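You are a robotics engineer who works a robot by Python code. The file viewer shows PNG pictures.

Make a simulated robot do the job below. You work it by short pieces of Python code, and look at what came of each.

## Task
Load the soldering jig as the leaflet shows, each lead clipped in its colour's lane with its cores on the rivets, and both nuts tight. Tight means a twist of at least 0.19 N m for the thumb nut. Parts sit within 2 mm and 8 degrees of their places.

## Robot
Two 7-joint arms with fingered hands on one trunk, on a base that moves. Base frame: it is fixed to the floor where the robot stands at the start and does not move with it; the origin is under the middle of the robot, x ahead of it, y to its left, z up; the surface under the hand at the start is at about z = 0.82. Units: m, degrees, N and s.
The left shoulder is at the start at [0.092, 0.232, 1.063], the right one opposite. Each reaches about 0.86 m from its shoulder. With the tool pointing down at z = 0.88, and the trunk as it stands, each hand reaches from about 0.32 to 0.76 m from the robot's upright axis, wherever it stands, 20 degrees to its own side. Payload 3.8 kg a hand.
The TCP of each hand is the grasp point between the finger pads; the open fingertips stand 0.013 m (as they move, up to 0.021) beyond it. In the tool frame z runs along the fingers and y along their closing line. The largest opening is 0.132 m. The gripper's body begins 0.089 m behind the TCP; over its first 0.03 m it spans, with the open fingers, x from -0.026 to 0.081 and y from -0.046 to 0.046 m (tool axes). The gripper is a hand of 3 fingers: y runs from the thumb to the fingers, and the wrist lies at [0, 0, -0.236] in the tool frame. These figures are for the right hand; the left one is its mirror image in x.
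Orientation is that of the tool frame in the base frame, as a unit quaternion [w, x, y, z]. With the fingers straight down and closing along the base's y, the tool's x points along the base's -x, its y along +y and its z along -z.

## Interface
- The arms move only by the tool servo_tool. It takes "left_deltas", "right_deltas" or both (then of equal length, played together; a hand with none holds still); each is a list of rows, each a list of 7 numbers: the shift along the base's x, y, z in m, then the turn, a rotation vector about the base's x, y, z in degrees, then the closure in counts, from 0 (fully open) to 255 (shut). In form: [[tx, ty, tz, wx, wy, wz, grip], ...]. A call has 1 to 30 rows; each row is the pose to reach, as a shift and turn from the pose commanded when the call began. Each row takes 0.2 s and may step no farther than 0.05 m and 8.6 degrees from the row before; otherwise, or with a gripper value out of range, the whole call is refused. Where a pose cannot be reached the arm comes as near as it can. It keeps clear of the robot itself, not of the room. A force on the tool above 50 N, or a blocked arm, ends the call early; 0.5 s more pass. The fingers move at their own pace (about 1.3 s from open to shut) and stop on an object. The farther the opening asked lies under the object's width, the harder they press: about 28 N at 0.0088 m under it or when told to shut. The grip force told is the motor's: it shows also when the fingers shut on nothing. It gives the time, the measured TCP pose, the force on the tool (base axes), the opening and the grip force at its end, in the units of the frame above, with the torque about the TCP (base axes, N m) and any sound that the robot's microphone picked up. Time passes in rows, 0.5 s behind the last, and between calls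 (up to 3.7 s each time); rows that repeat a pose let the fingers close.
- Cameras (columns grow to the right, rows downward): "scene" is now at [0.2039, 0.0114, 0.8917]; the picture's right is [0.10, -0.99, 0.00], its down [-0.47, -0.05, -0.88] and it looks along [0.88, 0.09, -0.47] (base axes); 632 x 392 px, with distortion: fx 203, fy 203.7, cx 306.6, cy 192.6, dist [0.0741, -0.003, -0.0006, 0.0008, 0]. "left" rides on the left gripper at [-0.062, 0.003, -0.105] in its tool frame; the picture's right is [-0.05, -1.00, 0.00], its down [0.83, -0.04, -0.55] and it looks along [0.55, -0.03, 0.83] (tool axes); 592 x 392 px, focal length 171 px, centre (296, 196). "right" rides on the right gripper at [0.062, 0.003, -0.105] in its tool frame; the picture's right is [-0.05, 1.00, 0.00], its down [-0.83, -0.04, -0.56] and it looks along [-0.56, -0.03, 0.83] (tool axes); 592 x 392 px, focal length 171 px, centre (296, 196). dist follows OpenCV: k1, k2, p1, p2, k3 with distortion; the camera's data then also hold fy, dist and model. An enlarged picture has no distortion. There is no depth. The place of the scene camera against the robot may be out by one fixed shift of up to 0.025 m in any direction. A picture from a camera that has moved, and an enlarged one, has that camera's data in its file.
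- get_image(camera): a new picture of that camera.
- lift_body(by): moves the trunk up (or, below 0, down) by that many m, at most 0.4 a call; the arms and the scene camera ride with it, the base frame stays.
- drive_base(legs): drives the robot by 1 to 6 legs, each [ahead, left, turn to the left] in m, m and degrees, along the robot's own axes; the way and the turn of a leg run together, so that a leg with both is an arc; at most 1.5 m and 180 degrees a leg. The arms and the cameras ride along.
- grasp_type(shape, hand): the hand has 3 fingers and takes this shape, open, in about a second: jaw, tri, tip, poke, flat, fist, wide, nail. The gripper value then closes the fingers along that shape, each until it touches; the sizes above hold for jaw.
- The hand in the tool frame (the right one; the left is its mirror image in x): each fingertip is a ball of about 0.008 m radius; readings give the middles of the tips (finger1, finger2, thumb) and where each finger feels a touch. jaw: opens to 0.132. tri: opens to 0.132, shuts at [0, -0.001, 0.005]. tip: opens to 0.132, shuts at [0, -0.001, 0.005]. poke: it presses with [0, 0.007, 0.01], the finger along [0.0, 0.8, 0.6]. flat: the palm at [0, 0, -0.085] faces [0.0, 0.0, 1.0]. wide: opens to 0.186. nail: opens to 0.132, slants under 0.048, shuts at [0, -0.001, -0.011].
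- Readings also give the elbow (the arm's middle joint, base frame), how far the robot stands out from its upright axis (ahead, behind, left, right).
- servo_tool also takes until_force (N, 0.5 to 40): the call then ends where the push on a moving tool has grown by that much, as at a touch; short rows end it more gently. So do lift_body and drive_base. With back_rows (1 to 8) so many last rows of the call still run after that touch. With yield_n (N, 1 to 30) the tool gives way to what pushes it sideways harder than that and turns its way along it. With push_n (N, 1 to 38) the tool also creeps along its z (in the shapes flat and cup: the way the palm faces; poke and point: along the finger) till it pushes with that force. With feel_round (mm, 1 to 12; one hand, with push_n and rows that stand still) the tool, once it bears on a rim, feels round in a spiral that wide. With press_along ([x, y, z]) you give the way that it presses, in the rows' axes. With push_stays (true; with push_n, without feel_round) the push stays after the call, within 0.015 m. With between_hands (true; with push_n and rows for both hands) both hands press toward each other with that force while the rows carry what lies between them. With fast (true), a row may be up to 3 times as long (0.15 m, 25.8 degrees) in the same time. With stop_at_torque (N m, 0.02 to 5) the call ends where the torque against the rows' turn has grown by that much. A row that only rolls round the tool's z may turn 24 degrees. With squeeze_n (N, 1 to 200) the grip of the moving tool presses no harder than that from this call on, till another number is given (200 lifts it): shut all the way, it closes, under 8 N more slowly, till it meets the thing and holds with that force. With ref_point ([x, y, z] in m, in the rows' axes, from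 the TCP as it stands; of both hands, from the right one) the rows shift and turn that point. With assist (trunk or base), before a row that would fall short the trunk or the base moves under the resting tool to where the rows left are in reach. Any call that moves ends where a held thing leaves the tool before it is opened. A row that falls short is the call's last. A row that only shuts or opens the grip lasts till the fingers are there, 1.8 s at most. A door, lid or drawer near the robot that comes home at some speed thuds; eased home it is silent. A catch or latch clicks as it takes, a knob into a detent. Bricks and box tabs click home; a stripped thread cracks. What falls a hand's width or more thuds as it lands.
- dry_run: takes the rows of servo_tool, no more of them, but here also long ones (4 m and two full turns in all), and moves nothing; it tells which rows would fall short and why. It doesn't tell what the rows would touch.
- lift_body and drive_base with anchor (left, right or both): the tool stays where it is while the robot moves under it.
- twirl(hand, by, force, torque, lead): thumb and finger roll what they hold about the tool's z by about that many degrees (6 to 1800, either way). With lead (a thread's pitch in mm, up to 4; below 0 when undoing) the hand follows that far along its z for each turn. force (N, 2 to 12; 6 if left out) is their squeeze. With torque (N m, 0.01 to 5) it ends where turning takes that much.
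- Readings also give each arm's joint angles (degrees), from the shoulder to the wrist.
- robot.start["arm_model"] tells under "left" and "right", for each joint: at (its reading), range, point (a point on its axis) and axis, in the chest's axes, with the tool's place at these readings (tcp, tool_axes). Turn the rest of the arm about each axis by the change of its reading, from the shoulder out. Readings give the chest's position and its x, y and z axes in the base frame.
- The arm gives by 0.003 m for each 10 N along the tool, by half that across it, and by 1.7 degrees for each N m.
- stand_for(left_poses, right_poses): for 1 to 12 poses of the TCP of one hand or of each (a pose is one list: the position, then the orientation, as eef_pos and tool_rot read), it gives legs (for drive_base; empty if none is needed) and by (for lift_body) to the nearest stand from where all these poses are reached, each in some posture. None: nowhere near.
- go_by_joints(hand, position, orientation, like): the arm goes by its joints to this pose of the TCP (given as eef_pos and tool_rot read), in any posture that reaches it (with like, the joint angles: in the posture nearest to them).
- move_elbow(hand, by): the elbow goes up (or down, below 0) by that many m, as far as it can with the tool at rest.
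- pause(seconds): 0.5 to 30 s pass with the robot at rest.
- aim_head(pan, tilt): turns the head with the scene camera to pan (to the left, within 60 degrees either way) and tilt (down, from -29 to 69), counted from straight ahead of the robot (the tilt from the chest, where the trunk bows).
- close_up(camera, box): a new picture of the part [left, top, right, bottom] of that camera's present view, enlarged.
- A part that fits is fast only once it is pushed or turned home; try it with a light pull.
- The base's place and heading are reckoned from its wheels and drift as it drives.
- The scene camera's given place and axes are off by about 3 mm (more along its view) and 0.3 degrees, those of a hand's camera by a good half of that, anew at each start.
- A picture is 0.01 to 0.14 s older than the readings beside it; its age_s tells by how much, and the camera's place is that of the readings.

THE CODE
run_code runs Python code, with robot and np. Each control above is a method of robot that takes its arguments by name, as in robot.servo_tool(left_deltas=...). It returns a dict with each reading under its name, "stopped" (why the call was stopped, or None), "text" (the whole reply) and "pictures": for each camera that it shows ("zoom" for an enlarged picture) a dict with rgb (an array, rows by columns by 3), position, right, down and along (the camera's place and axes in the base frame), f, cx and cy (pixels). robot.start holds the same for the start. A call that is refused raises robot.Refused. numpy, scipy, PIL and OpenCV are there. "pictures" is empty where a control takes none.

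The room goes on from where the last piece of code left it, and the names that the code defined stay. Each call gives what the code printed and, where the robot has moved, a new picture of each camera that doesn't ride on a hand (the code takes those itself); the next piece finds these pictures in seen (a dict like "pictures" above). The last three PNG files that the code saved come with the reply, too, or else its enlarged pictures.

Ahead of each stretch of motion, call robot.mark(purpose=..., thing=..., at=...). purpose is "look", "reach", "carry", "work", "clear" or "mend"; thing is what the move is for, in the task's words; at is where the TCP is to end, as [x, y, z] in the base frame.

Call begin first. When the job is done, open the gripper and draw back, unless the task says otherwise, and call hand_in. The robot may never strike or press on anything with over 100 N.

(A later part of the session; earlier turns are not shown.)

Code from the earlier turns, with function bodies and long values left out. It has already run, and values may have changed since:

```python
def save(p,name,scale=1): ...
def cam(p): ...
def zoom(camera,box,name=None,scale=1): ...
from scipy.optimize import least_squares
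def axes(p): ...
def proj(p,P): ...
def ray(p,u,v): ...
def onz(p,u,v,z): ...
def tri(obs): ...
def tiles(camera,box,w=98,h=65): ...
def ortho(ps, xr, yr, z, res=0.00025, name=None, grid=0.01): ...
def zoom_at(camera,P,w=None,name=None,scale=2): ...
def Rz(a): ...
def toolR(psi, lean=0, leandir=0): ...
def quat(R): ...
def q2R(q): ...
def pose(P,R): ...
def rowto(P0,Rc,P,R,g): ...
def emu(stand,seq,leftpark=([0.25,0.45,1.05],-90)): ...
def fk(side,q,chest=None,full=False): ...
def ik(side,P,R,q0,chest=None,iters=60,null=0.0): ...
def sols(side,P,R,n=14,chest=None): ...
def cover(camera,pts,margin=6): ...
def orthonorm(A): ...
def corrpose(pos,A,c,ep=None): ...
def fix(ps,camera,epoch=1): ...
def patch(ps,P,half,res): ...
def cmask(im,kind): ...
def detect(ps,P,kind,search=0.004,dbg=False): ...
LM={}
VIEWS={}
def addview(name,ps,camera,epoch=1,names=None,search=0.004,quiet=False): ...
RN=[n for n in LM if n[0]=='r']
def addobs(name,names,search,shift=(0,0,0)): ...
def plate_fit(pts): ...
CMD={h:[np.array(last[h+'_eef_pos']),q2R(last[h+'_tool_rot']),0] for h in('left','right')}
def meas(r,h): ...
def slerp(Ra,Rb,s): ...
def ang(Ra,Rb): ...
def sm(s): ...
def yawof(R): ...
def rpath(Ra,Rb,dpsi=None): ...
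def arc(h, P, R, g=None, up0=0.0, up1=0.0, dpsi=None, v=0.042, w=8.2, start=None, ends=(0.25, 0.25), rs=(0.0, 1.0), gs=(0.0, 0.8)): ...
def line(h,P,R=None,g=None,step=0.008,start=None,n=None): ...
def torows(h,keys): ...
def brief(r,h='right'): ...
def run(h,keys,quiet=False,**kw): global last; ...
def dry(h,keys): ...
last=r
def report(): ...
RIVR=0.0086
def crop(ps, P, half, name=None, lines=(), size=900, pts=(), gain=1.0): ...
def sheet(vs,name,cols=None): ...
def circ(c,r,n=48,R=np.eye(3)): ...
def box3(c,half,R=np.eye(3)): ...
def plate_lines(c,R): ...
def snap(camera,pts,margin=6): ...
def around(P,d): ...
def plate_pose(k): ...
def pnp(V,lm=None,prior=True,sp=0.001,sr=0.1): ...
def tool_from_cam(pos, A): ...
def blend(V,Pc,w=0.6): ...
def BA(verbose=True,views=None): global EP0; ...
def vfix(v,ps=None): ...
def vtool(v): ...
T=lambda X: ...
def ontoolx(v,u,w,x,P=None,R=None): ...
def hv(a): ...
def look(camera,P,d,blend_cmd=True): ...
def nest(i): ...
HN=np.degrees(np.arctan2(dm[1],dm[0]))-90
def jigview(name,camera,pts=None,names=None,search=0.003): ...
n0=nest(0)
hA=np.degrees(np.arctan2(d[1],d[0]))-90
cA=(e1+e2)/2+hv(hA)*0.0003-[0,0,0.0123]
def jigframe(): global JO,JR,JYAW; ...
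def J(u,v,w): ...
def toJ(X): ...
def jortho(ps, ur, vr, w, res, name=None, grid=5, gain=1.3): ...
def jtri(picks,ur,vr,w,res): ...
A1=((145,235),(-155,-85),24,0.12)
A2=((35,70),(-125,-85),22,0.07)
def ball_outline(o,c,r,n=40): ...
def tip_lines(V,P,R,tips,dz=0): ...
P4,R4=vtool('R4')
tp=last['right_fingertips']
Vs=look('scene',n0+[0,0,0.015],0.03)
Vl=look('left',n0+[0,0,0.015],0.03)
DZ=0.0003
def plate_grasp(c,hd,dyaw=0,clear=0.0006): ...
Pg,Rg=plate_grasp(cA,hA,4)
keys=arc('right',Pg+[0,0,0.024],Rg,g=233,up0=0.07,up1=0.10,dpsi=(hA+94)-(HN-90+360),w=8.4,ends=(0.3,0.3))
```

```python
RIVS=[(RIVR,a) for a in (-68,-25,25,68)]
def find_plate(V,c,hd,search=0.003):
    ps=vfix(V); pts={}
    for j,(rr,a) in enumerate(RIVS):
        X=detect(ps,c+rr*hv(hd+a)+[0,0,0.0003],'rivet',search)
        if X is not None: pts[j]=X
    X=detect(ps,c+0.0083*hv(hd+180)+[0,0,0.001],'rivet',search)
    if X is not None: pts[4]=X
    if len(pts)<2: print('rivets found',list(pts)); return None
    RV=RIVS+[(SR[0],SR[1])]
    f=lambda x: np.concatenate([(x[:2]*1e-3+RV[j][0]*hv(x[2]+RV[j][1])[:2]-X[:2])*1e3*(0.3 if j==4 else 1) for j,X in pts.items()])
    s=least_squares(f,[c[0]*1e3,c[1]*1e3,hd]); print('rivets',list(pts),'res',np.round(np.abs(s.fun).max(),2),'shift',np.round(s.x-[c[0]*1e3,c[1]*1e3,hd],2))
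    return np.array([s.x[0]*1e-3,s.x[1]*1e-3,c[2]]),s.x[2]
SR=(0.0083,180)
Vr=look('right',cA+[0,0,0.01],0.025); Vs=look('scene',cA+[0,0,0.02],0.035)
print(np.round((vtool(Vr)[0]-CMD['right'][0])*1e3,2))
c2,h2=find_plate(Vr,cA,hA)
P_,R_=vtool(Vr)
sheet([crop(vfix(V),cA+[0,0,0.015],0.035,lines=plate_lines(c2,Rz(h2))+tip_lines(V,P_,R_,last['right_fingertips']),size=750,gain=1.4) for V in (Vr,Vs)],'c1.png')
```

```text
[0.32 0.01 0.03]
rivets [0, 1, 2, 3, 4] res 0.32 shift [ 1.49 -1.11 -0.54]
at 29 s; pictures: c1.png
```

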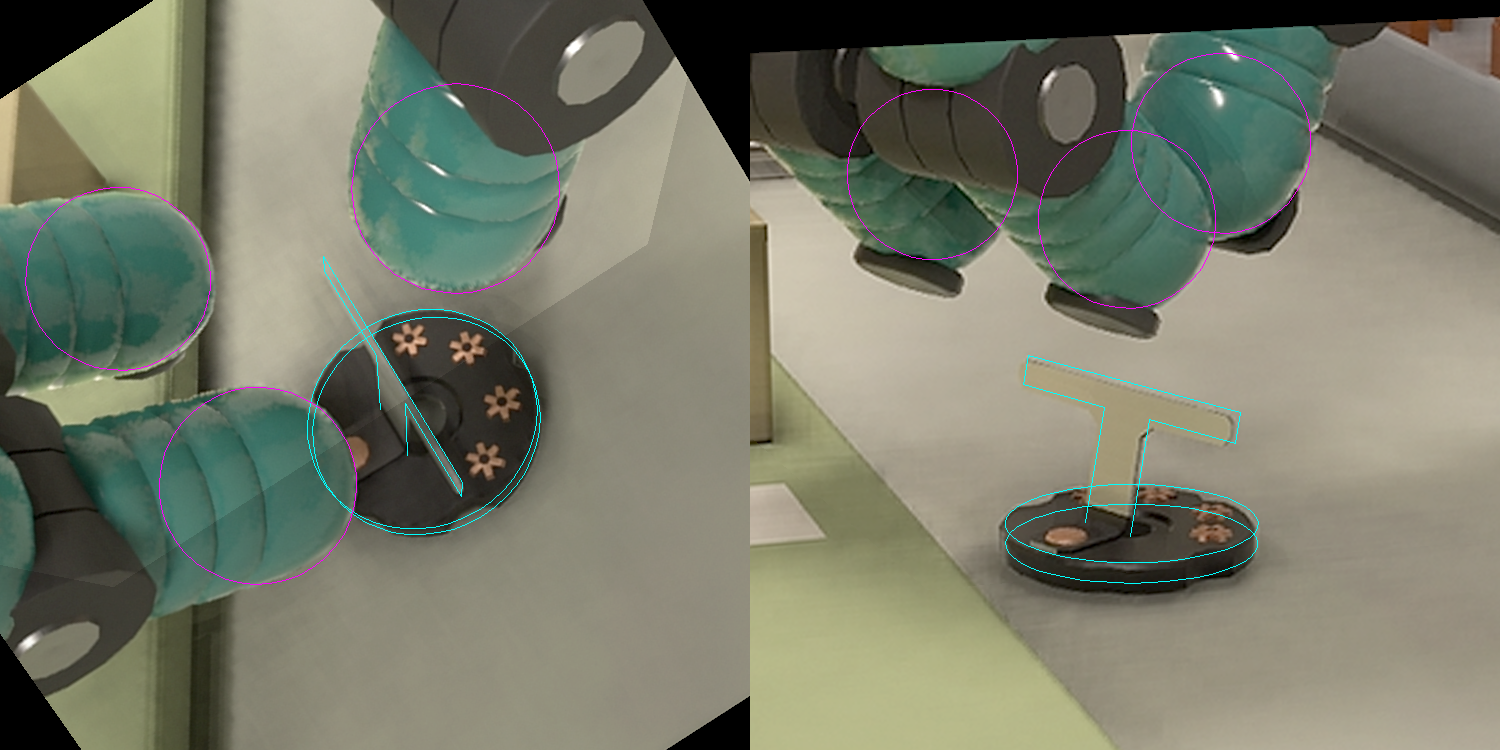

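```python
va,vb=[crop(vfix(V),cA+[0,0,0.015],0.035,size=750) for V in (Vr,Vs)]
Xs=[tri([(va,485,459),(vb,459,533)]),tri([(va,502,402),(vb,463,511)])]; print(Xs)
print('T',tri([(va,462,492),(vb,484,417)]),tri([(va,325,262),(vb,272,362)]))
zt=np.mean([x[0][2] for x in Xs])-0.0004
cA,hA=find_plate(Vr,np.r_[c2[:2],zt],h2); print(cA,hA)
Pg,Rg=plate_grasp(cA,hA,4)
Pg=Pg-(vtool(Vr)[0]-CMD['right'][0])
keys=line('right',Pg+[0,0,0.014],Rg,n=2); keys+=line('right',Pg,Rg,start=keys[-1],n=3)
r=run('right',keys)
```

```text
[(array([ 0.38229729, -0.08516931,  0.82380873]), [np.float64(0.00023283012982765658), np.float64(0.0002328301298275973)]), (array([ 0.38807474, -0.08727946,  0.82407173]), [np.float64(6.307890112247501e-05), np.float64(6.307890112241933e-05)])]
T (array([ 0.37448115, -0.08508035,  0.83731774]), [np.float64(0.0003820381979361606), np.float64(0.0003820381979361243)]) (array([ 0.39956658, -0.07182626,  0.8369266 ]), [np.float64(0.0003623656679114585), np.float64(0.00036236566791142985)])
rivets [0, 1, 2, 3, 4] res 0.31 shift [ 0.18  0.07 -0.02]
[ 0.38752763 -0.07878996  0.82354023] -61.492727293338284
t 30.6 stop: None | pos [ 0.3861 -0.0773  0.8401] err mm [-0.8  1.   1.4] rot err [ 0.  -0.5 -0.1] F [-0.4, -0.8, 0.5] M [0.05, -0.01, 0.0] w 0.01 gf 0.1
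   tips [[0.0118, 0.0127, 0.0052], [-0.0108, 0.0108, 0.0048], [0.0006, -0.0141, 0.0044]] q [113.6, 85.4, -79.9, 121.6, -81.8, 82.5, 139.5]
   > right_touch: [-, [-0.0138, 0.0182, 0.008], -]
   > right joints allow a turn about the tool's z of: [30.0, -310.0]
at 31 s; pictures: scene
```

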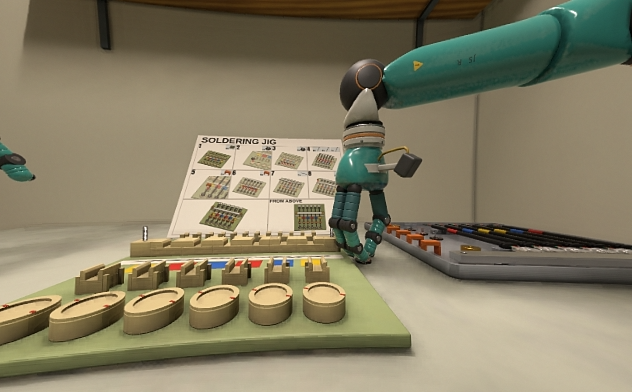

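```python
Vr=look('right',cA+[0,0,0.01],0.025); Vs=look('scene',cA+[0,0,0.01],0.03)
print(np.round((vtool(Vr)[0]-CMD['right'][0])*1e3,2))
P_,R_=vtool(Vr)
sheet([crop(vfix(V),cA+[0,0,0.01],0.027,lines=plate_lines(cA,Rz(hA))+tip_lines(V,P_,R_,last['right_fingertips']),size=750,gain=1.4) for V in (Vr,Vs)],'c1.png')
```

```text
[-0.17  0.91  0.77]
at 31 s; pictures: c1.png
```

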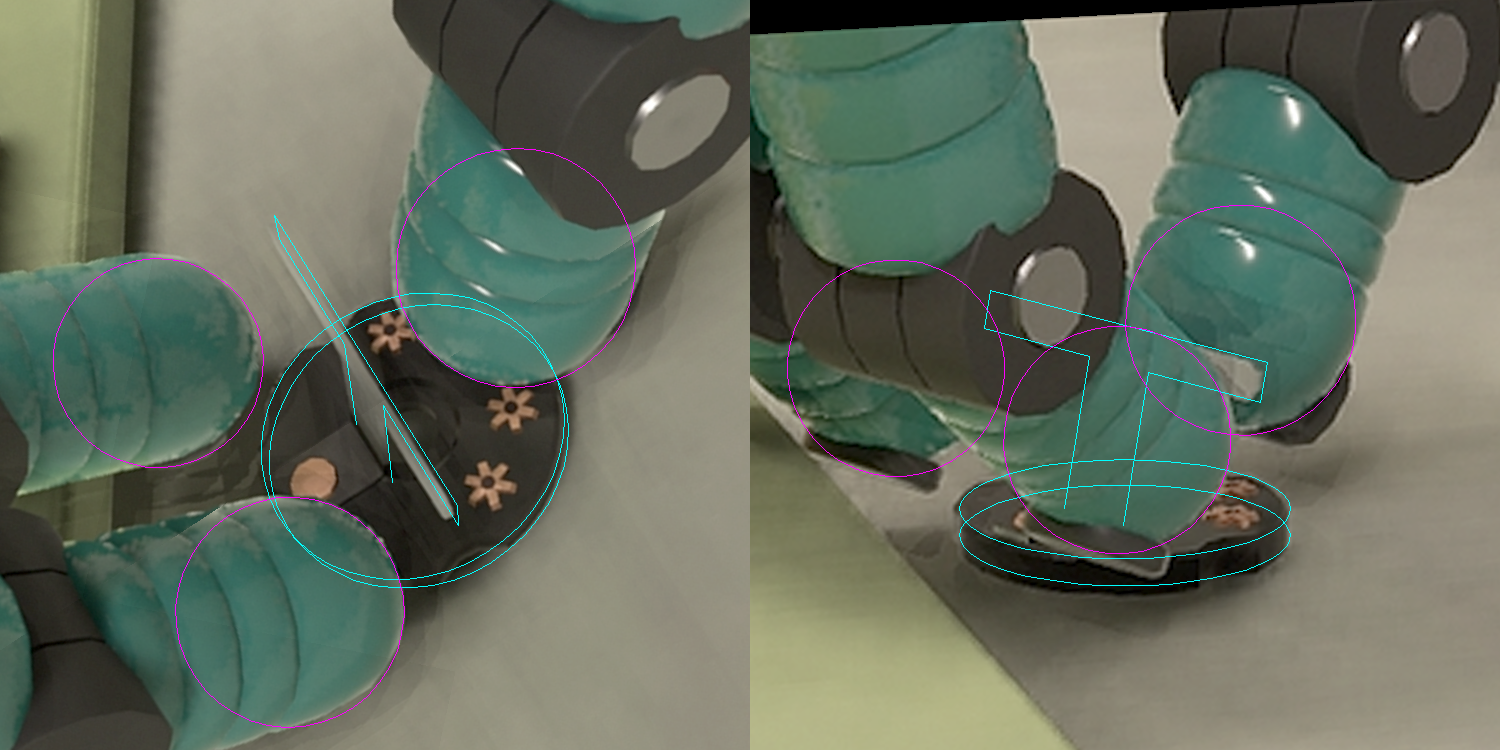

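```python
P1=Pg-[0,0,0.0007]
r=run('right',[(P1,Rg,243),(P1,Rg,255)],squeeze_n=4)
Vr0=look('right',cA+[0,0,0.01],0.025); Vs0=look('scene',cA+[0,0,0.01],0.03)
r=run('right',line('right',P1+[0,0,0.004],n=1))
Vr1=look('right',cA+[0,0,0.01],0.025); Vs1=look('scene',cA+[0,0,0.01],0.03)
r=robot.pause(seconds=4); brief(r); last=r
Vr2=look('right',cA+[0,0,0.01],0.025); Vs2=look('scene',cA+[0,0,0.01],0.03)
sheet([crop(vfix(V),cA+[0,0,0.008+dz],0.022,lines=plate_lines(cA+[0,0,dz],Rz(hA)),size=560,gain=1.4) for V,dz in ((Vr0,0),(Vr1,0.004),(Vr2,0.004),(Vs0,0),(Vs1,0.004),(Vs2,0.004))],'c1.png',3)
```

```text
t 31.9 stop: None | pos [ 0.3855 -0.0776  0.8384] err mm [-1.4  0.7  0.4] rot err [-0.1 -0.5 -0.1] F [-0.6, -0.3, 0.0] M [0.02, -0.01, -0.01] w 0.0032 gf 4.1
   tips [[0.0111, 0.0074, 0.0052], [-0.0119, 0.0073, 0.0051], [-0.0001, -0.0122, 0.0038]] q [113.5, 85.3, -79.9, 121.6, -81.9, 82.4, 139.5]
   > right joints allow a turn about the tool's z of: [30.0, -310.0]
t 32.6 stop: None | pos [ 0.3877 -0.0773  0.8427] err mm [0.8 1.  0.7] rot err [-0.1 -0.5 -0.1] F [0.7, -0.8, -0.3] M [0.01, 0.0, -0.03] w 0.0008 gf 3.5
   tips [[0.0119, 0.0058, 0.0055], [-0.0116, 0.0057, 0.005], [-0.0002, -0.0103, 0.0042]] q [113.8, 85.4, -79.6, 121.3, -81.5, 82.9, 139.3]
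   > right_touch: [[0.011, -0.0002, 0.0043], [-0.0126, 0.0001, 0.0031], [0.0005, -0.0028, 0.0026]]
   > right joints allow a turn about the tool's z of: [30.0, -310.0]
t 36.6 stop: None | pos [ 0.3872 -0.0773  0.8424] err mm [0.3 1.  0.4] rot err [-0.1 -0.5 -0.1] F [0.1, -0.3, -0.6] M [0.03, 0.0, -0.01] w 0.0004 gf 4.3
   tips [[0.0119, 0.0058, 0.0055], [-0.013, 0.0074, 0.0057], [-0.0002, -0.0103, 0.0042]] q [113.8, 85.4, -79.6, 121.4, -81.5, 82.8, 139.3]
   > left_mean force: [-0.03, 0.0, -0.05]
   > right_mean force: [0.01, -0.09, 0.08]
   > right_touch: [[0.011, 0.0006, 0.0028], [-0.011, 0.0001, 0.0034], [0.0008, -0.0017, 0.0025]]
at 37 s; pictures: scene, c1.png
```

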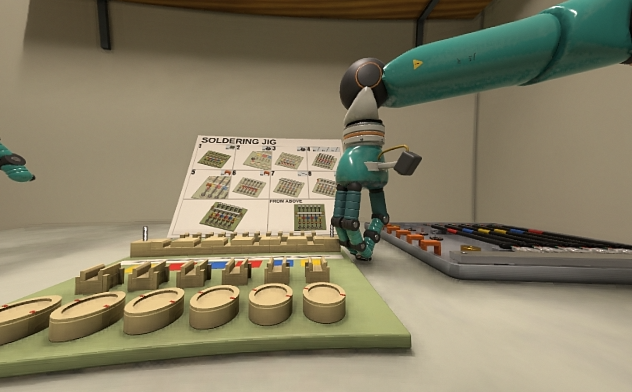

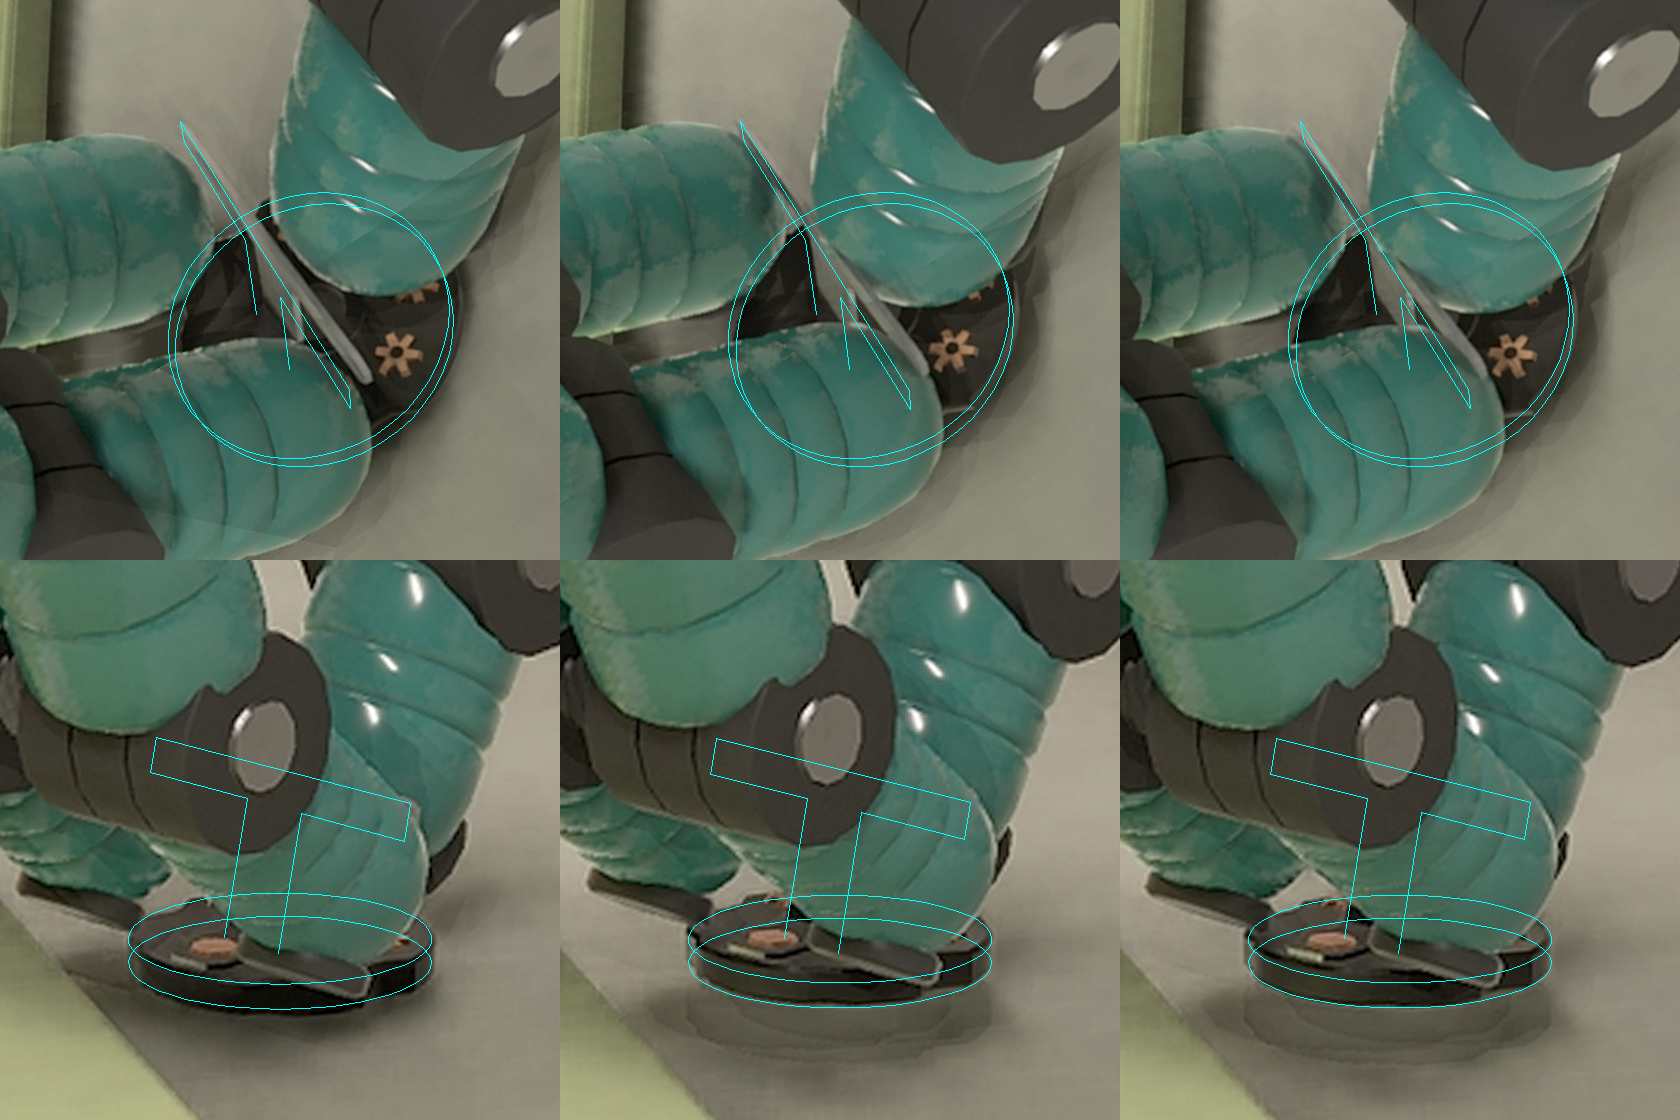

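```python
P_,R_=vtool(Vr2)
PIT=np.array([0,-0.0016,0.0146]); print(np.round((cA+[0,0,0.0049]-P_)@R_*1e3,1))
def plate_place(i,pit=None):
    R=toolR(HN+90); return nest(i)+[0,0,0.0006+DZ]-R@(PIT if pit is None else pit),R
Pp,Rp=plate_place(0)
robot.mark(purpose="carry", thing="plate 1 to the leftmost nest", at=Pp.tolist())
keys=line('right',CMD['right'][0]+[0,0,0.036],step=0.012)
keys+=arc('right',Pp+[0,0,0.018],Rp,up0=0.07,up1=0.06,start=keys[-1],v=0.035,ends=(0,0.4)); keys+=line('right',Pp+[0,0,0.0055],start=keys[-1],n=2)
print(len(keys)); dry('right',keys)
r=run('right',keys)
```

```text
[ 0.2 -1.  13.8]
17
every row is in reach
t 40.4 stop: None | pos [0.2347 0.2073 0.8669] err mm [-1.   0.3 -0.4] rot err [ 0.2 -0.1 -0.4] F [0.3, -0.8, -0.8] M [-0.01, -0.01, -0.03] w 0.0005 gf 3.9
   tips [[0.0119, 0.0058, 0.0055], [-0.013, 0.0074, 0.0057], [-0.0001, -0.009, 0.0042]] q [128.2, 32.0, -77.9, 101.3, -79.8, 87.2, 137.9]
   > right_touch: [[0.0105, 0.0003, 0.0039], [-0.0108, 0.0003, 0.004], [-0.0003, -0.0033, 0.0031]]
   > right joints allow a turn about the tool's z of: [60.0, -310.0]
at 40 s; pictures: scene
```

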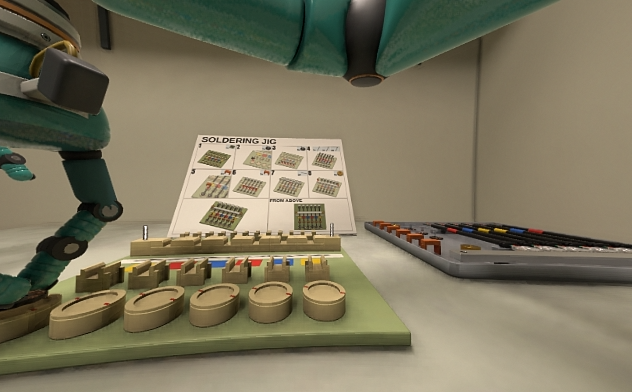

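```python
NN=[n for n in LM if n[0] in 'pm']
def localize(camera,pts=None,names=None,search=0.003,sp=0.002,sr=0.3,verbose=True):
    ps=cover(camera,pts if pts is not None else [[x,y,z] for x in (0.21,0.365) for y in (-0.025,0.235) for z in (0.83,0.87)],2)
    addview('tmp',ps,camera,names=names or NN,search=search,quiet=True); V=VIEWS.pop('tmp')
    if camera=='right': blend(V,CMD['right'][0])
    for it in range(2):
        (pos,A),x=pnp(V,sp=sp,sr=sr)
        e={n:np.linalg.norm(np.cross((LM[n]-pos)@A.T,o))*1e3 for n,o in V['obs'].items()}
        V['obs']={n:o for n,o in V['obs'].items() if e[n]<0.4}
    V['d']=x
    if verbose: print(camera,len(V['obs']),'of',len(e),'med %.2f'%np.median(list(e.values())),np.round(x[:3]*1e3,2),np.round(np.degrees(x[3:]),2))
    return V
Vr=localize('right',sp=0.0005,sr=0.06); Vs=localize('scene',sp=0.001,sr=0.1); Vl=localize('left',sp=0.001,sr=0.1)
P_,R_=vtool(Vr); print('tool-cmd',np.round((P_-CMD['right'][0])*1e3,2))
def nestcheck(i,c,Vs_,name='c1.png',hd=None):
    n=nest(i); L=[(circ(n,0.0127),(255,255,0)),circ(c,0.012),circ(c-[0,0,0.0026],0.012)]
    sheet([crop(vfix(V),n+[0,0,0.005],0.02,lines=L,size=600,gain=1.4) for V in Vs_],name)
cH=P_+R_@PIT; print('plate-nest',np.round((cH-nest(0))*1e3,2))
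nestcheck(0,cH,(Vr,Vs,Vl))
```

```text
right 8 of 8 med 0.06 [ 0.53 -1.01 -0.83] [ 0.01 -0.01  0.02]
scene 11 of 11 med 0.02 [ 0.   -0.01  0.06] [-0.   -0.01  0.01]
left 7 of 7 med 0.03 [-0.38  0.19  0.29] [-0.01  0.04  0.01]
tool-cmd [-1.81 -0.74  0.39]
plate-nest [-1.78 -0.73  6.79]
at 40 s; pictures: c1.png
```

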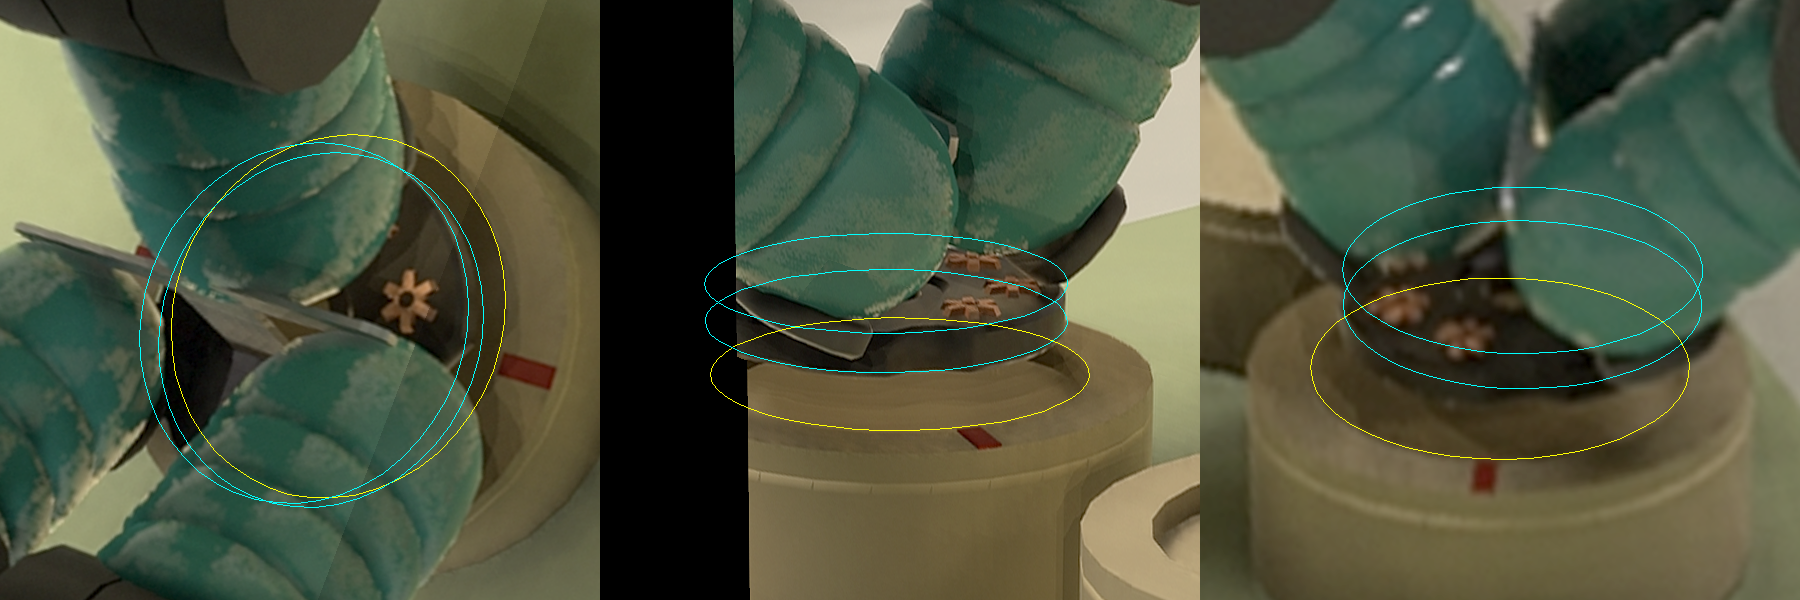

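```python
n0=nest(0); va,vb,vc=[crop(vfix(V),n0+[0,0,0.005],0.02,size=600) for V in (Vr,Vs,Vl)]
X0,e=tri([(va,411,300),(vb,371,308)]); print('rivet0',np.round((X0-n0)*1e3,2),np.round(np.array(e)*1e3,2))
X3=onz(vc,265,340,X0[2]); X2=onz(vc,201,302,X0[2]); X1=onz(vb,412,287,X0[2])
for X_,a_ in ((X0,-68),(X1,-25),(X2,25),(X3,68)): print(np.round((X_-RIVR*hv(HN+a_)-n0)*1e3,2))
e1=onz(va,18,232,X0[2]+0.0135); e2=onz(va,397,337,X0[2]+0.0135); d=e1-e2; print('T heading',np.degrees(np.arctan2(d[1],d[0]))-90,HN,np.round(((e1+e2)/2-n0)*1e3,2),np.linalg.norm(d))
print('in tool',np.round((X0-RIVR*hv(HN-68)-[0,0,0.0004]-P_)@R_*1e3,2),'rivet',np.round((X0-P_)@R_*1e3,2))
```

```text
rivet0 [-1.16 -8.67  6.61] [0.05 0.05]
[-1.44 -0.07  6.61]
[-1.96 -0.52  6.61]
[-1.37  0.63  6.61]
[-1.17  1.24  6.61]
T heading -19.087039938792174 -20.139110216520606 [-1.84 -0.56 20.11] 0.027460396425043884
in tool [-0.73 -1.69 15.19] rivet [ 7.21 -4.98 14.77]
at 40 s; pictures: none, as the robot has not moved
```

```python
Pc,Rc,_=CMD['right']; Rc=Rz(-0.8)@Rc
P2=Pc+[0.0015,0.0002,-0.002]
keys=[(P2,Rc,255)]; keys+=line('right',P2+[0,0,-0.0036],start=keys[-1],n=2)
r=run('right',keys,until_force=2.5)
```

```text
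t 41.4 stop: None | pos [0.2358 0.2075 0.8617] err mm [-1.4  0.3  0. ] rot err [ 0.  -0.3 -0.1] F [-0.6, -0.3, 2.5] M [-0.01, -0.05, 0.01] w 0.0005 gf 3.8
   tips [[0.0119, 0.0058, 0.0055], [-0.0117, 0.0066, 0.005], [-0.0001, -0.009, 0.0042]] q [127.7, 31.8, -78.3, 101.2, -80.4, 86.9, 138.3]
   > right_touch: [[0.0108, -0.0004, 0.0029], [-0.0113, 0.0021, 0.007], [0.0006, -0.0058, 0.0072]]
   > right joints allow a turn about the tool's z of: [30.0, -310.0]
at 41 s; pictures: scene
```

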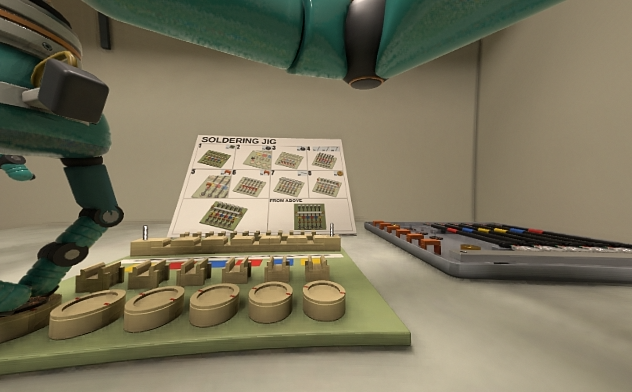

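```python
Vr=localize('right',sp=0.0005,sr=0.06); Vs=look('scene',n0,0.03); Vl['ps']=look('left',n0,0.03)['ps']
P2_,R2_=vtool(Vr); print('tool-cmd',np.round((P2_-CMD['right'][0])*1e3,2),'moved',np.round((P2_-P_)*1e3,2))
nestcheck(0,n0+[0,0,0.0006],(Vr,Vs,Vl))
```

```text
right 8 of 8 med 0.07 [ 0.94 -0.59 -0.97] [0.   0.03 0.  ]
tool-cmd [-1.97 -0.31  1.03] moved [ 1.34  0.63 -4.96]
at 41 s; pictures: c1.png
```

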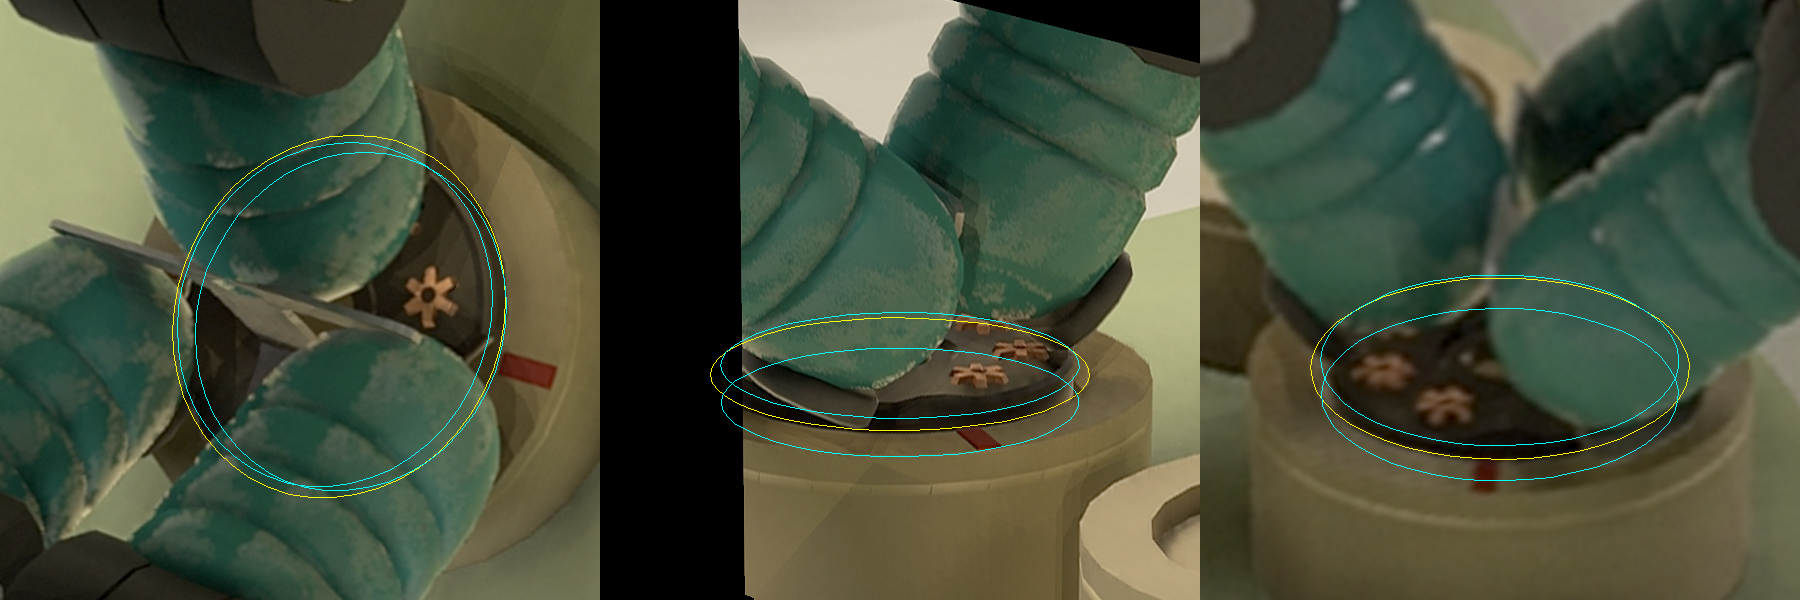

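```python
PL_={k:plate_pose(k) for k in 'BCDEF'}
for k in PL_: PL_[k][0][2]=0.8272
CH=(np.array(last['chest position']),np.array(last['chest axes']))
for k in 'BCDEF':
    Pg,Rg=plate_grasp(*PL_[k])
    for q0 in ([90,105,-60,95,-70,80,-100],[70,115,-40,95,-60,70,160]):
        q,e=ik('right',Pg,Rg,q0,CH); print(k,np.round(PL_[k][1]),np.round(q),round(e,4),np.round(fk('right',q,CH,True)[2][3],2))
def release(g=233,up=0.0006,lift=0.02):
    Pc,Rc,_=CMD['right']; keys=[(Pc+[0,0,up],Rc,255),(Pc+[0,0,up],Rc,g)]
    return keys+line('right',Pc+[0,0,lift],start=keys[-1],n=2)
Pg,Rg=plate_grasp(*PL_['B'])
keys=release()
robot.mark(purpose="clear", thing="plate 1", at=keys[-1][0].tolist())
r=run('right',keys)
robot.mark(purpose="reach", thing="plate 2", at=Pg.tolist())
keys=arc('right',Pg+[0,0,0.026],Rg,up0=0.07,up1=0.09,dpsi=(PL_['B'][1]+90)%360-yawof(CMD['right'][1]),w=8.4,ends=(0.5,0.3)); print(len(keys)); dry('right',keys)
r=run('right',keys)
```

```text
B 151.0 [  92.   93.  -60.   92.  -82.   88. -108.] 0.0 [ 0.28 -0.41  1.08]
B 151.0 [ 83.  91. -48.  91. -85.  92. 172.] 0.4184 [ 0.28 -0.42  1.07]
C -139.0 [  79.   96.  -47.   90.  -83.   90. -172.] 0.0612 [ 0.26 -0.43  1.08]
C -139.0 [ 74.  94. -41.  90. -85.  92. 172.] 0.0235 [ 0.26 -0.43  1.07]
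D -174.0 [  95.   86.  -61.   77.  -85.   91. -150.] 0.0 [ 0.31 -0.38  1.07]
D -174.0 [  75.   47.   15.   78. -153.  115.  172.] 0.1476 [ 0.33 -0.27  0.91]
E 131.0 [  93.   89.  -61.   76.  -84.   90. -101.] 0.0 [ 0.3  -0.4   1.07]
E 131.0 [  69.   71.   -9.   74. -113.  113.  172.] 0.4413 [ 0.31 -0.37  0.97]
F 161.0 [  98.   79.  -61.   57.  -88.   93. -140.] 0.0 [ 0.33 -0.35  1.06]
F 161.0 [  83.   44.   26.   61. -164.  115.  172.] 0.1726 [ 0.35 -0.24  0.93]
t 43.2 stop: None | pos [0.2361 0.2075 0.8803] err mm [-1.1  0.3 -1.4] rot err [-0.  -0.2 -0.1] F [0.0, -0.7, -0.2] M [-0.03, -0.01, 0.0] w 0.0118 gf 0.0
   tips [[0.0124, 0.0136, 0.0046], [-0.0118, 0.0143, 0.0049], [0.0006, -0.0152, 0.0045]] q [129.3, 32.3, -76.9, 100.6, -78.4, 88.4, 137.9]
   > right joints allow a turn about the tool's z of: [60.0, -310.0]
23
every row is in reach
t 48.2 stop: None | pos [ 0.5186 -0.2323  0.8677] err mm [ 0.3  1.3 -0.7] rot err [0.  0.2 0. ] F [0.9, 0.2, -0.6] M [-0.03, -0.02, 0.01] w 0.0118 gf 0.1
   tips [[0.0124, 0.0136, 0.0046], [-0.0118, 0.0143, 0.0049], [0.0006, -0.0152, 0.0045]] q [95.9, 94.0, -61.3, 91.2, -80.8, 91.4, -108.7]
   > right joints allow a turn about the tool's z of: [280.0, -60.0]
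at 48 s; pictures: scene
```

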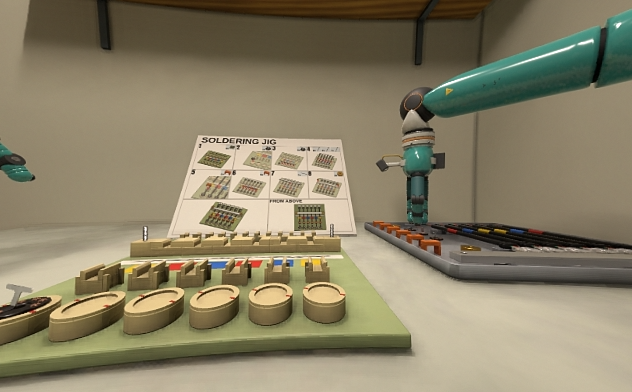

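```python
def seated(i,name='c2.png'):
    n=nest(i); Vs=look('scene',n,0.03); Vl['ps']=look('left',n,0.03)['ps']
    sheet([crop(vfix(V),n+[0,0,0.005],0.022,lines=plate_lines(n+[0,0,0.0006],Rz(HN))[::2],size=600,gain=1.4) for V in (Vs,Vl)],name)
def prelook(k):
    c,hd=PL_[k]; Vr=look('right',c+[0,0,0.008],0.025); Vs=look('scene',c+[0,0,0.015],0.03)
    P_,R_=vtool(Vr); err=P_-CMD['right'][0]; print('tool-cmd',np.round(err*1e3,2),'yaw err',round(yawof(R_)-yawof(CMD['right'][1]),2))
    c2,h2=find_plate(Vr,c,hd)
    sheet([crop(vfix(V),c+[0,0,0.015],0.035,lines=plate_lines(cc,Rz(h2))+tip_lines(V,P_,R_,last['right_fingertips']),size=700,gain=1.4) for V,cc in ((Vr,c2),(Vs,c))],'c1.png')
    return c2,h2,err
seated(0); c2,h2,err=prelook('B')
```

```text
tool-cmd [ 0.06 -0.3   0.87] yaw err 0.08
rivets [0, 1, 2, 3] res 0.05 shift [ 0.44  0.13 -0.13]
at 48 s; pictures: c2.png, c1.png
```

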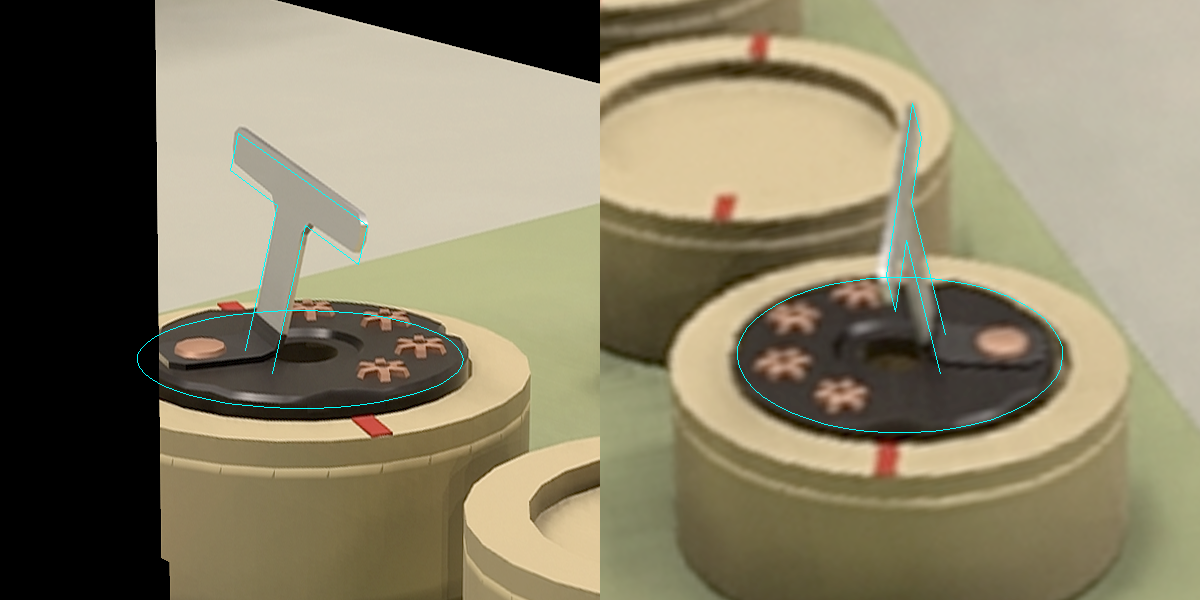

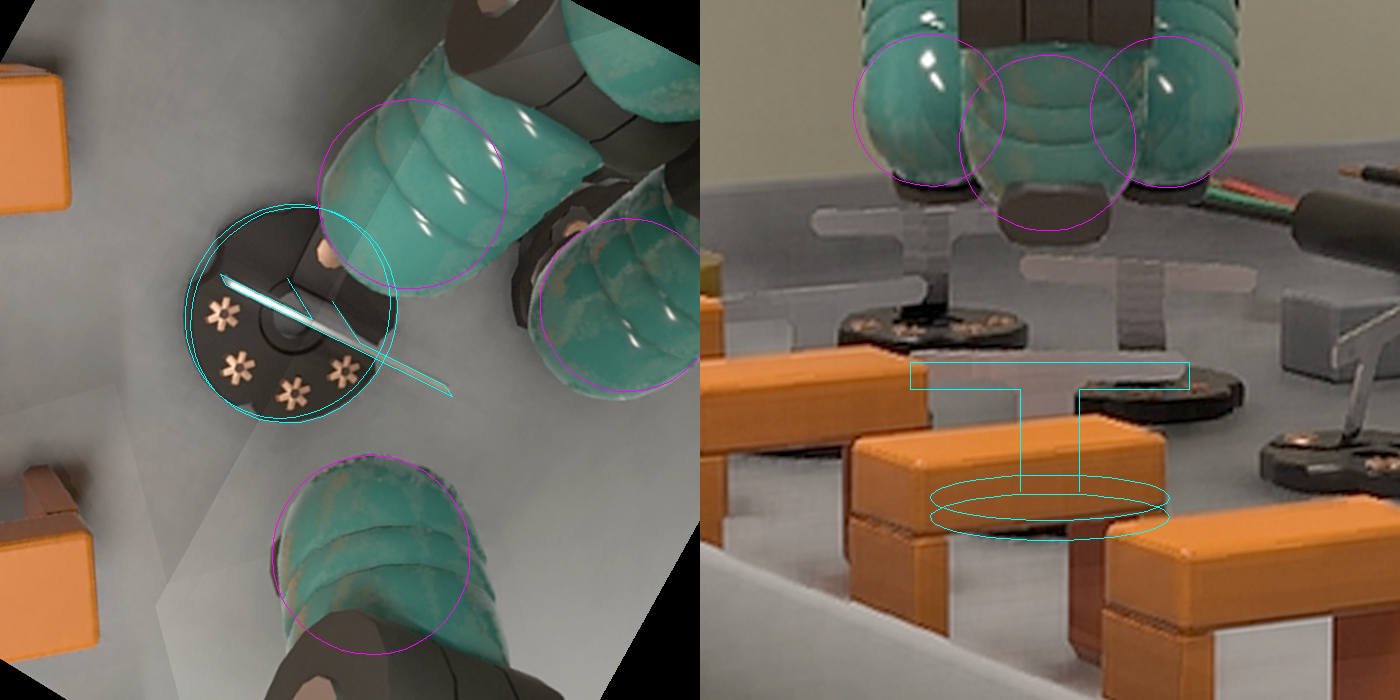

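```python
def tray_localize(ks):
    pts=sum([around(PL_[k][0],0.014) for k in ks],[])
    V=localize('right',pts,[n for n in RN if n[1] in ks],search=0.0025,sp=0.0007,sr=0.05)
    P_,R_=vtool(V); err=P_-CMD['right'][0]; print('tool-cmd',np.round(err*1e3,2)); return V,err
Vr,err=tray_localize('BCDE')
c2,h2=find_plate(Vr,*PL_['B'])
def pick_plate(c,hd,err,dyaw=0,lift=0.012):
    Pg,Rg=plate_grasp(c,hd,dyaw,clear=0.0007); Pg=Pg-err
    keys=line('right',Pg+[0,0,0.014],Rg,n=2); keys+=line('right',Pg,Rg,start=keys[-1],n=3)
    keys+=[(Pg,Rg,255)]*2
    r=run('right',keys,squeeze_n=4)
    return Pg,Rg,r
Pg,Rg,r=pick_plate(c2,h2,err)
```

```text
right 9 of 9 med 0.05 [-0.27  0.38 -0.09] [-0.01 -0.01  0.01]
tool-cmd [-0.34 -0.39  1.17]
rivets [0, 1, 2, 3] res 0.08 shift [-0.04 -0.07 -0.24]
t 50.5 stop: None | pos [ 0.5193 -0.2328  0.843 ] err mm [0.7 0.4 1.7] rot err [-0.1  0.1 -0.3] F [0.2, 0.6, 0.0] M [-0.03, 0.0, 0.01] w 0.0046 gf 4.7
   tips [[0.0116, 0.0098, 0.005], [-0.0117, 0.0102, 0.005], [-0.0004, -0.0116, 0.0039]] q [93.0, 93.3, -62.1, 91.9, -81.9, 87.7, -107.8]
   > left_mean force: [-0.09, -0.25, 0.23]
   > right_mean force: [0.25, -0.17, -0.04]
   > right_touch: [[0.007, 0.0082, 0.0147], [-0.007, 0.0071, 0.0137], [0.0003, -0.0138, 0.0153]]
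   > right joints allow a turn about the tool's z of: [280.0, -60.0]
at 51 s; pictures: scene, 569_zoom.png, 570_zoom.png, 571_zoom.png
```

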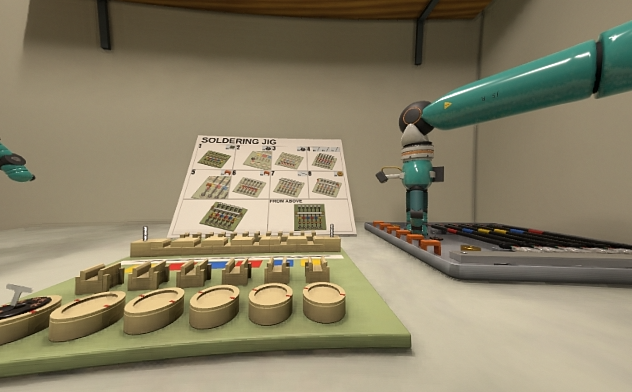

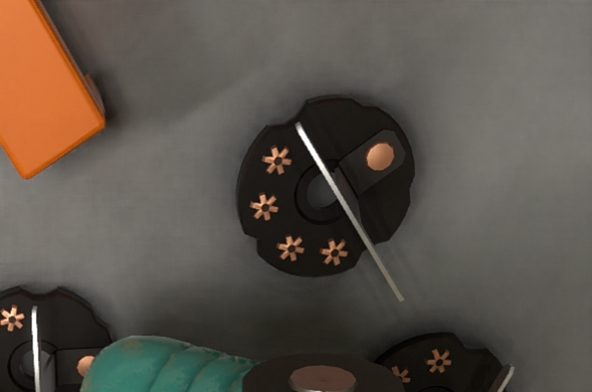

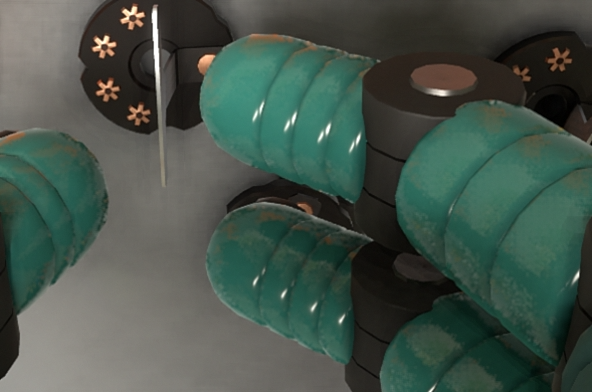

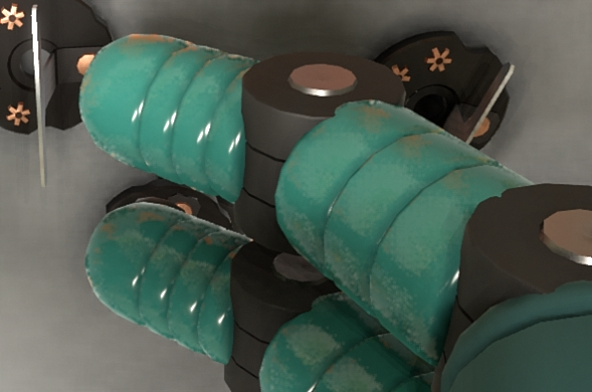

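```python
robot.mark(purpose="mend", thing="grip on plate 2", at=(Pg+[0,0,0.0011]).tolist())
P1=Pg+[0,0,0.0011]
r=run('right',[(Pg,Rg,240),(P1,Rg,240),(P1,Rg,255),(P1,Rg,255)],squeeze_n=4)
```

```text
t 51.8 stop: None | pos [ 0.5186 -0.2318  0.8434] err mm [-0.   1.4  1. ] rot err [ 0.1  0.1 -0.3] F [0.2, 1.0, -0.5] M [0.02, -0.05, 0.0] w 0.002 gf 4.2
   tips [[0.0116, 0.0074, 0.0051], [-0.0122, 0.0066, 0.0052], [0.0, -0.0099, 0.0038]] q [93.1, 93.4, -62.0, 91.8, -81.8, 87.9, -107.8]
   > left_mean force: [-0.02, -0.04, -0.26]
   > right_mean force: [-0.03, 0.06, 0.27]
   > right_touch: [[0.0127, 0.0008, 0.0026], [-0.0112, 0.0007, 0.0026], [0.0005, -0.0029, 0.0032]]
   > right joints allow a turn about the tool's z of: [280.0, -60.0]
at 52 s; pictures: scene
```

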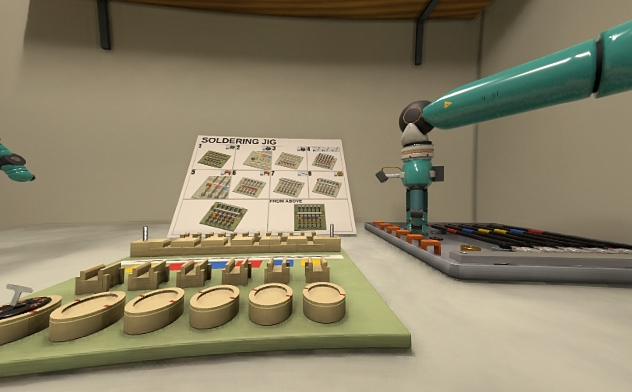

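```python
def gripview(c,hd,name='c1.png'):
    Vr=look('right',c+[0,0,0.008],0.022); Vs=look('scene',c+[0,0,0.008],0.025)
    sheet([crop(vfix(V),c+[0,0,0.008],0.022,lines=plate_lines(c,Rz(hd)),size=600,gain=1.4) for V in (Vr,Vs)],name); return Vr
Vr=gripview(c2,h2)
```

```text
at 52 s; pictures: c1.png
```

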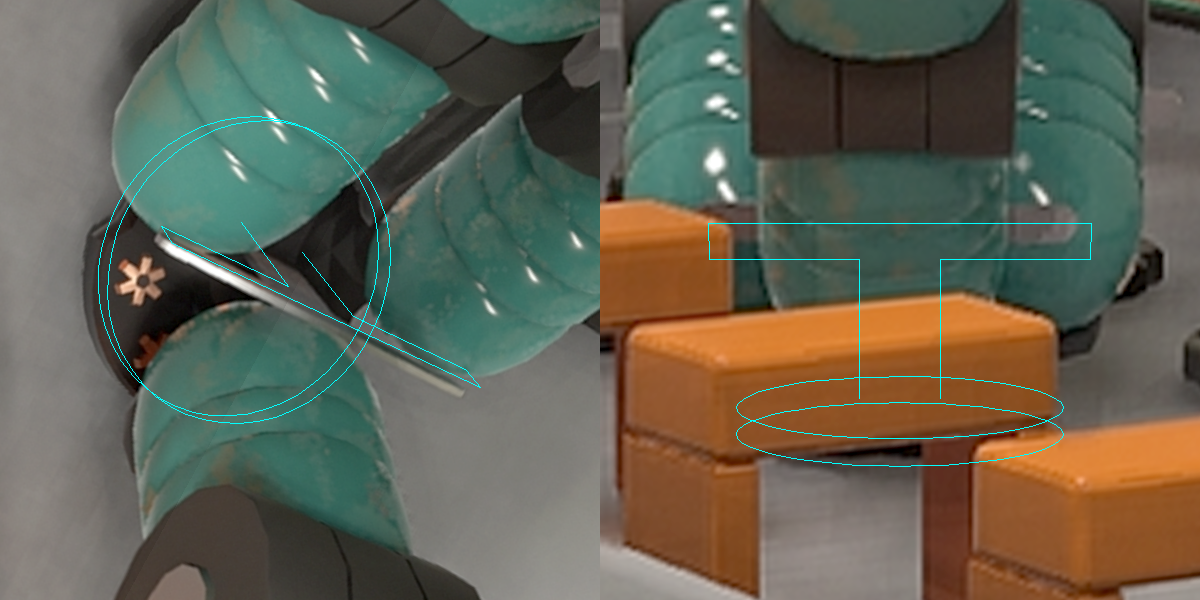

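```python
PIT=np.array([-0.0003,-0.0013,0.0150]); FF=np.array([0.0016,0.0003,-0.0004])
def carry_plate(i,dpsi=None):
    Pp,Rp=plate_place(i); Pp=Pp+FF+[0,0,0.0004]; Rp=Rz(-0.5)@Rp
    robot.mark(purpose="carry", thing="plate %d to its nest"%(i+1), at=Pp.tolist())
    keys=line('right',CMD['right'][0]+[0,0,0.024],step=0.012)
    if dpsi is None: dpsi=yawof(Rp)-yawof(CMD['right'][1])%360
    keys+=arc('right',Pp+[0,0,0.018],Rp,up0=0.08,up1=0.07,start=keys[-1],v=0.04,w=8.4,dpsi=dpsi,ends=(0,0.4)); keys+=line('right',Pp+[0,0,0.005],start=keys[-1],n=2)
    print(len(keys)); dry('right',keys)
    return run('right',keys)
r=carry_plate(1)
```

```text
26
every row is in reach
t 57.4 stop: None | pos [0.2386 0.1653 0.8654] err mm [-0.   0.3 -1.7] rot err [ 0.4  0.  -0.3] F [-0.3, -0.1, 0.2] M [-0.03, 0.01, 0.0] w 0.0001 gf 3.7
   tips [[0.0116, 0.0067, 0.0045], [-0.0122, 0.0066, 0.0052], [-0.0002, -0.0075, 0.0033]] q [127.2, 39.4, -77.0, 110.7, -79.5, 87.1, 140.3]
   > right_touch: [[0.0109, 0.0025, 0.0038], [-0.0112, 0.0011, 0.0032], [0.0004, -0.0021, 0.0029]]
   > right joints allow a turn about the tool's z of: [30.0, -310.0]
at 57 s; pictures: scene
```

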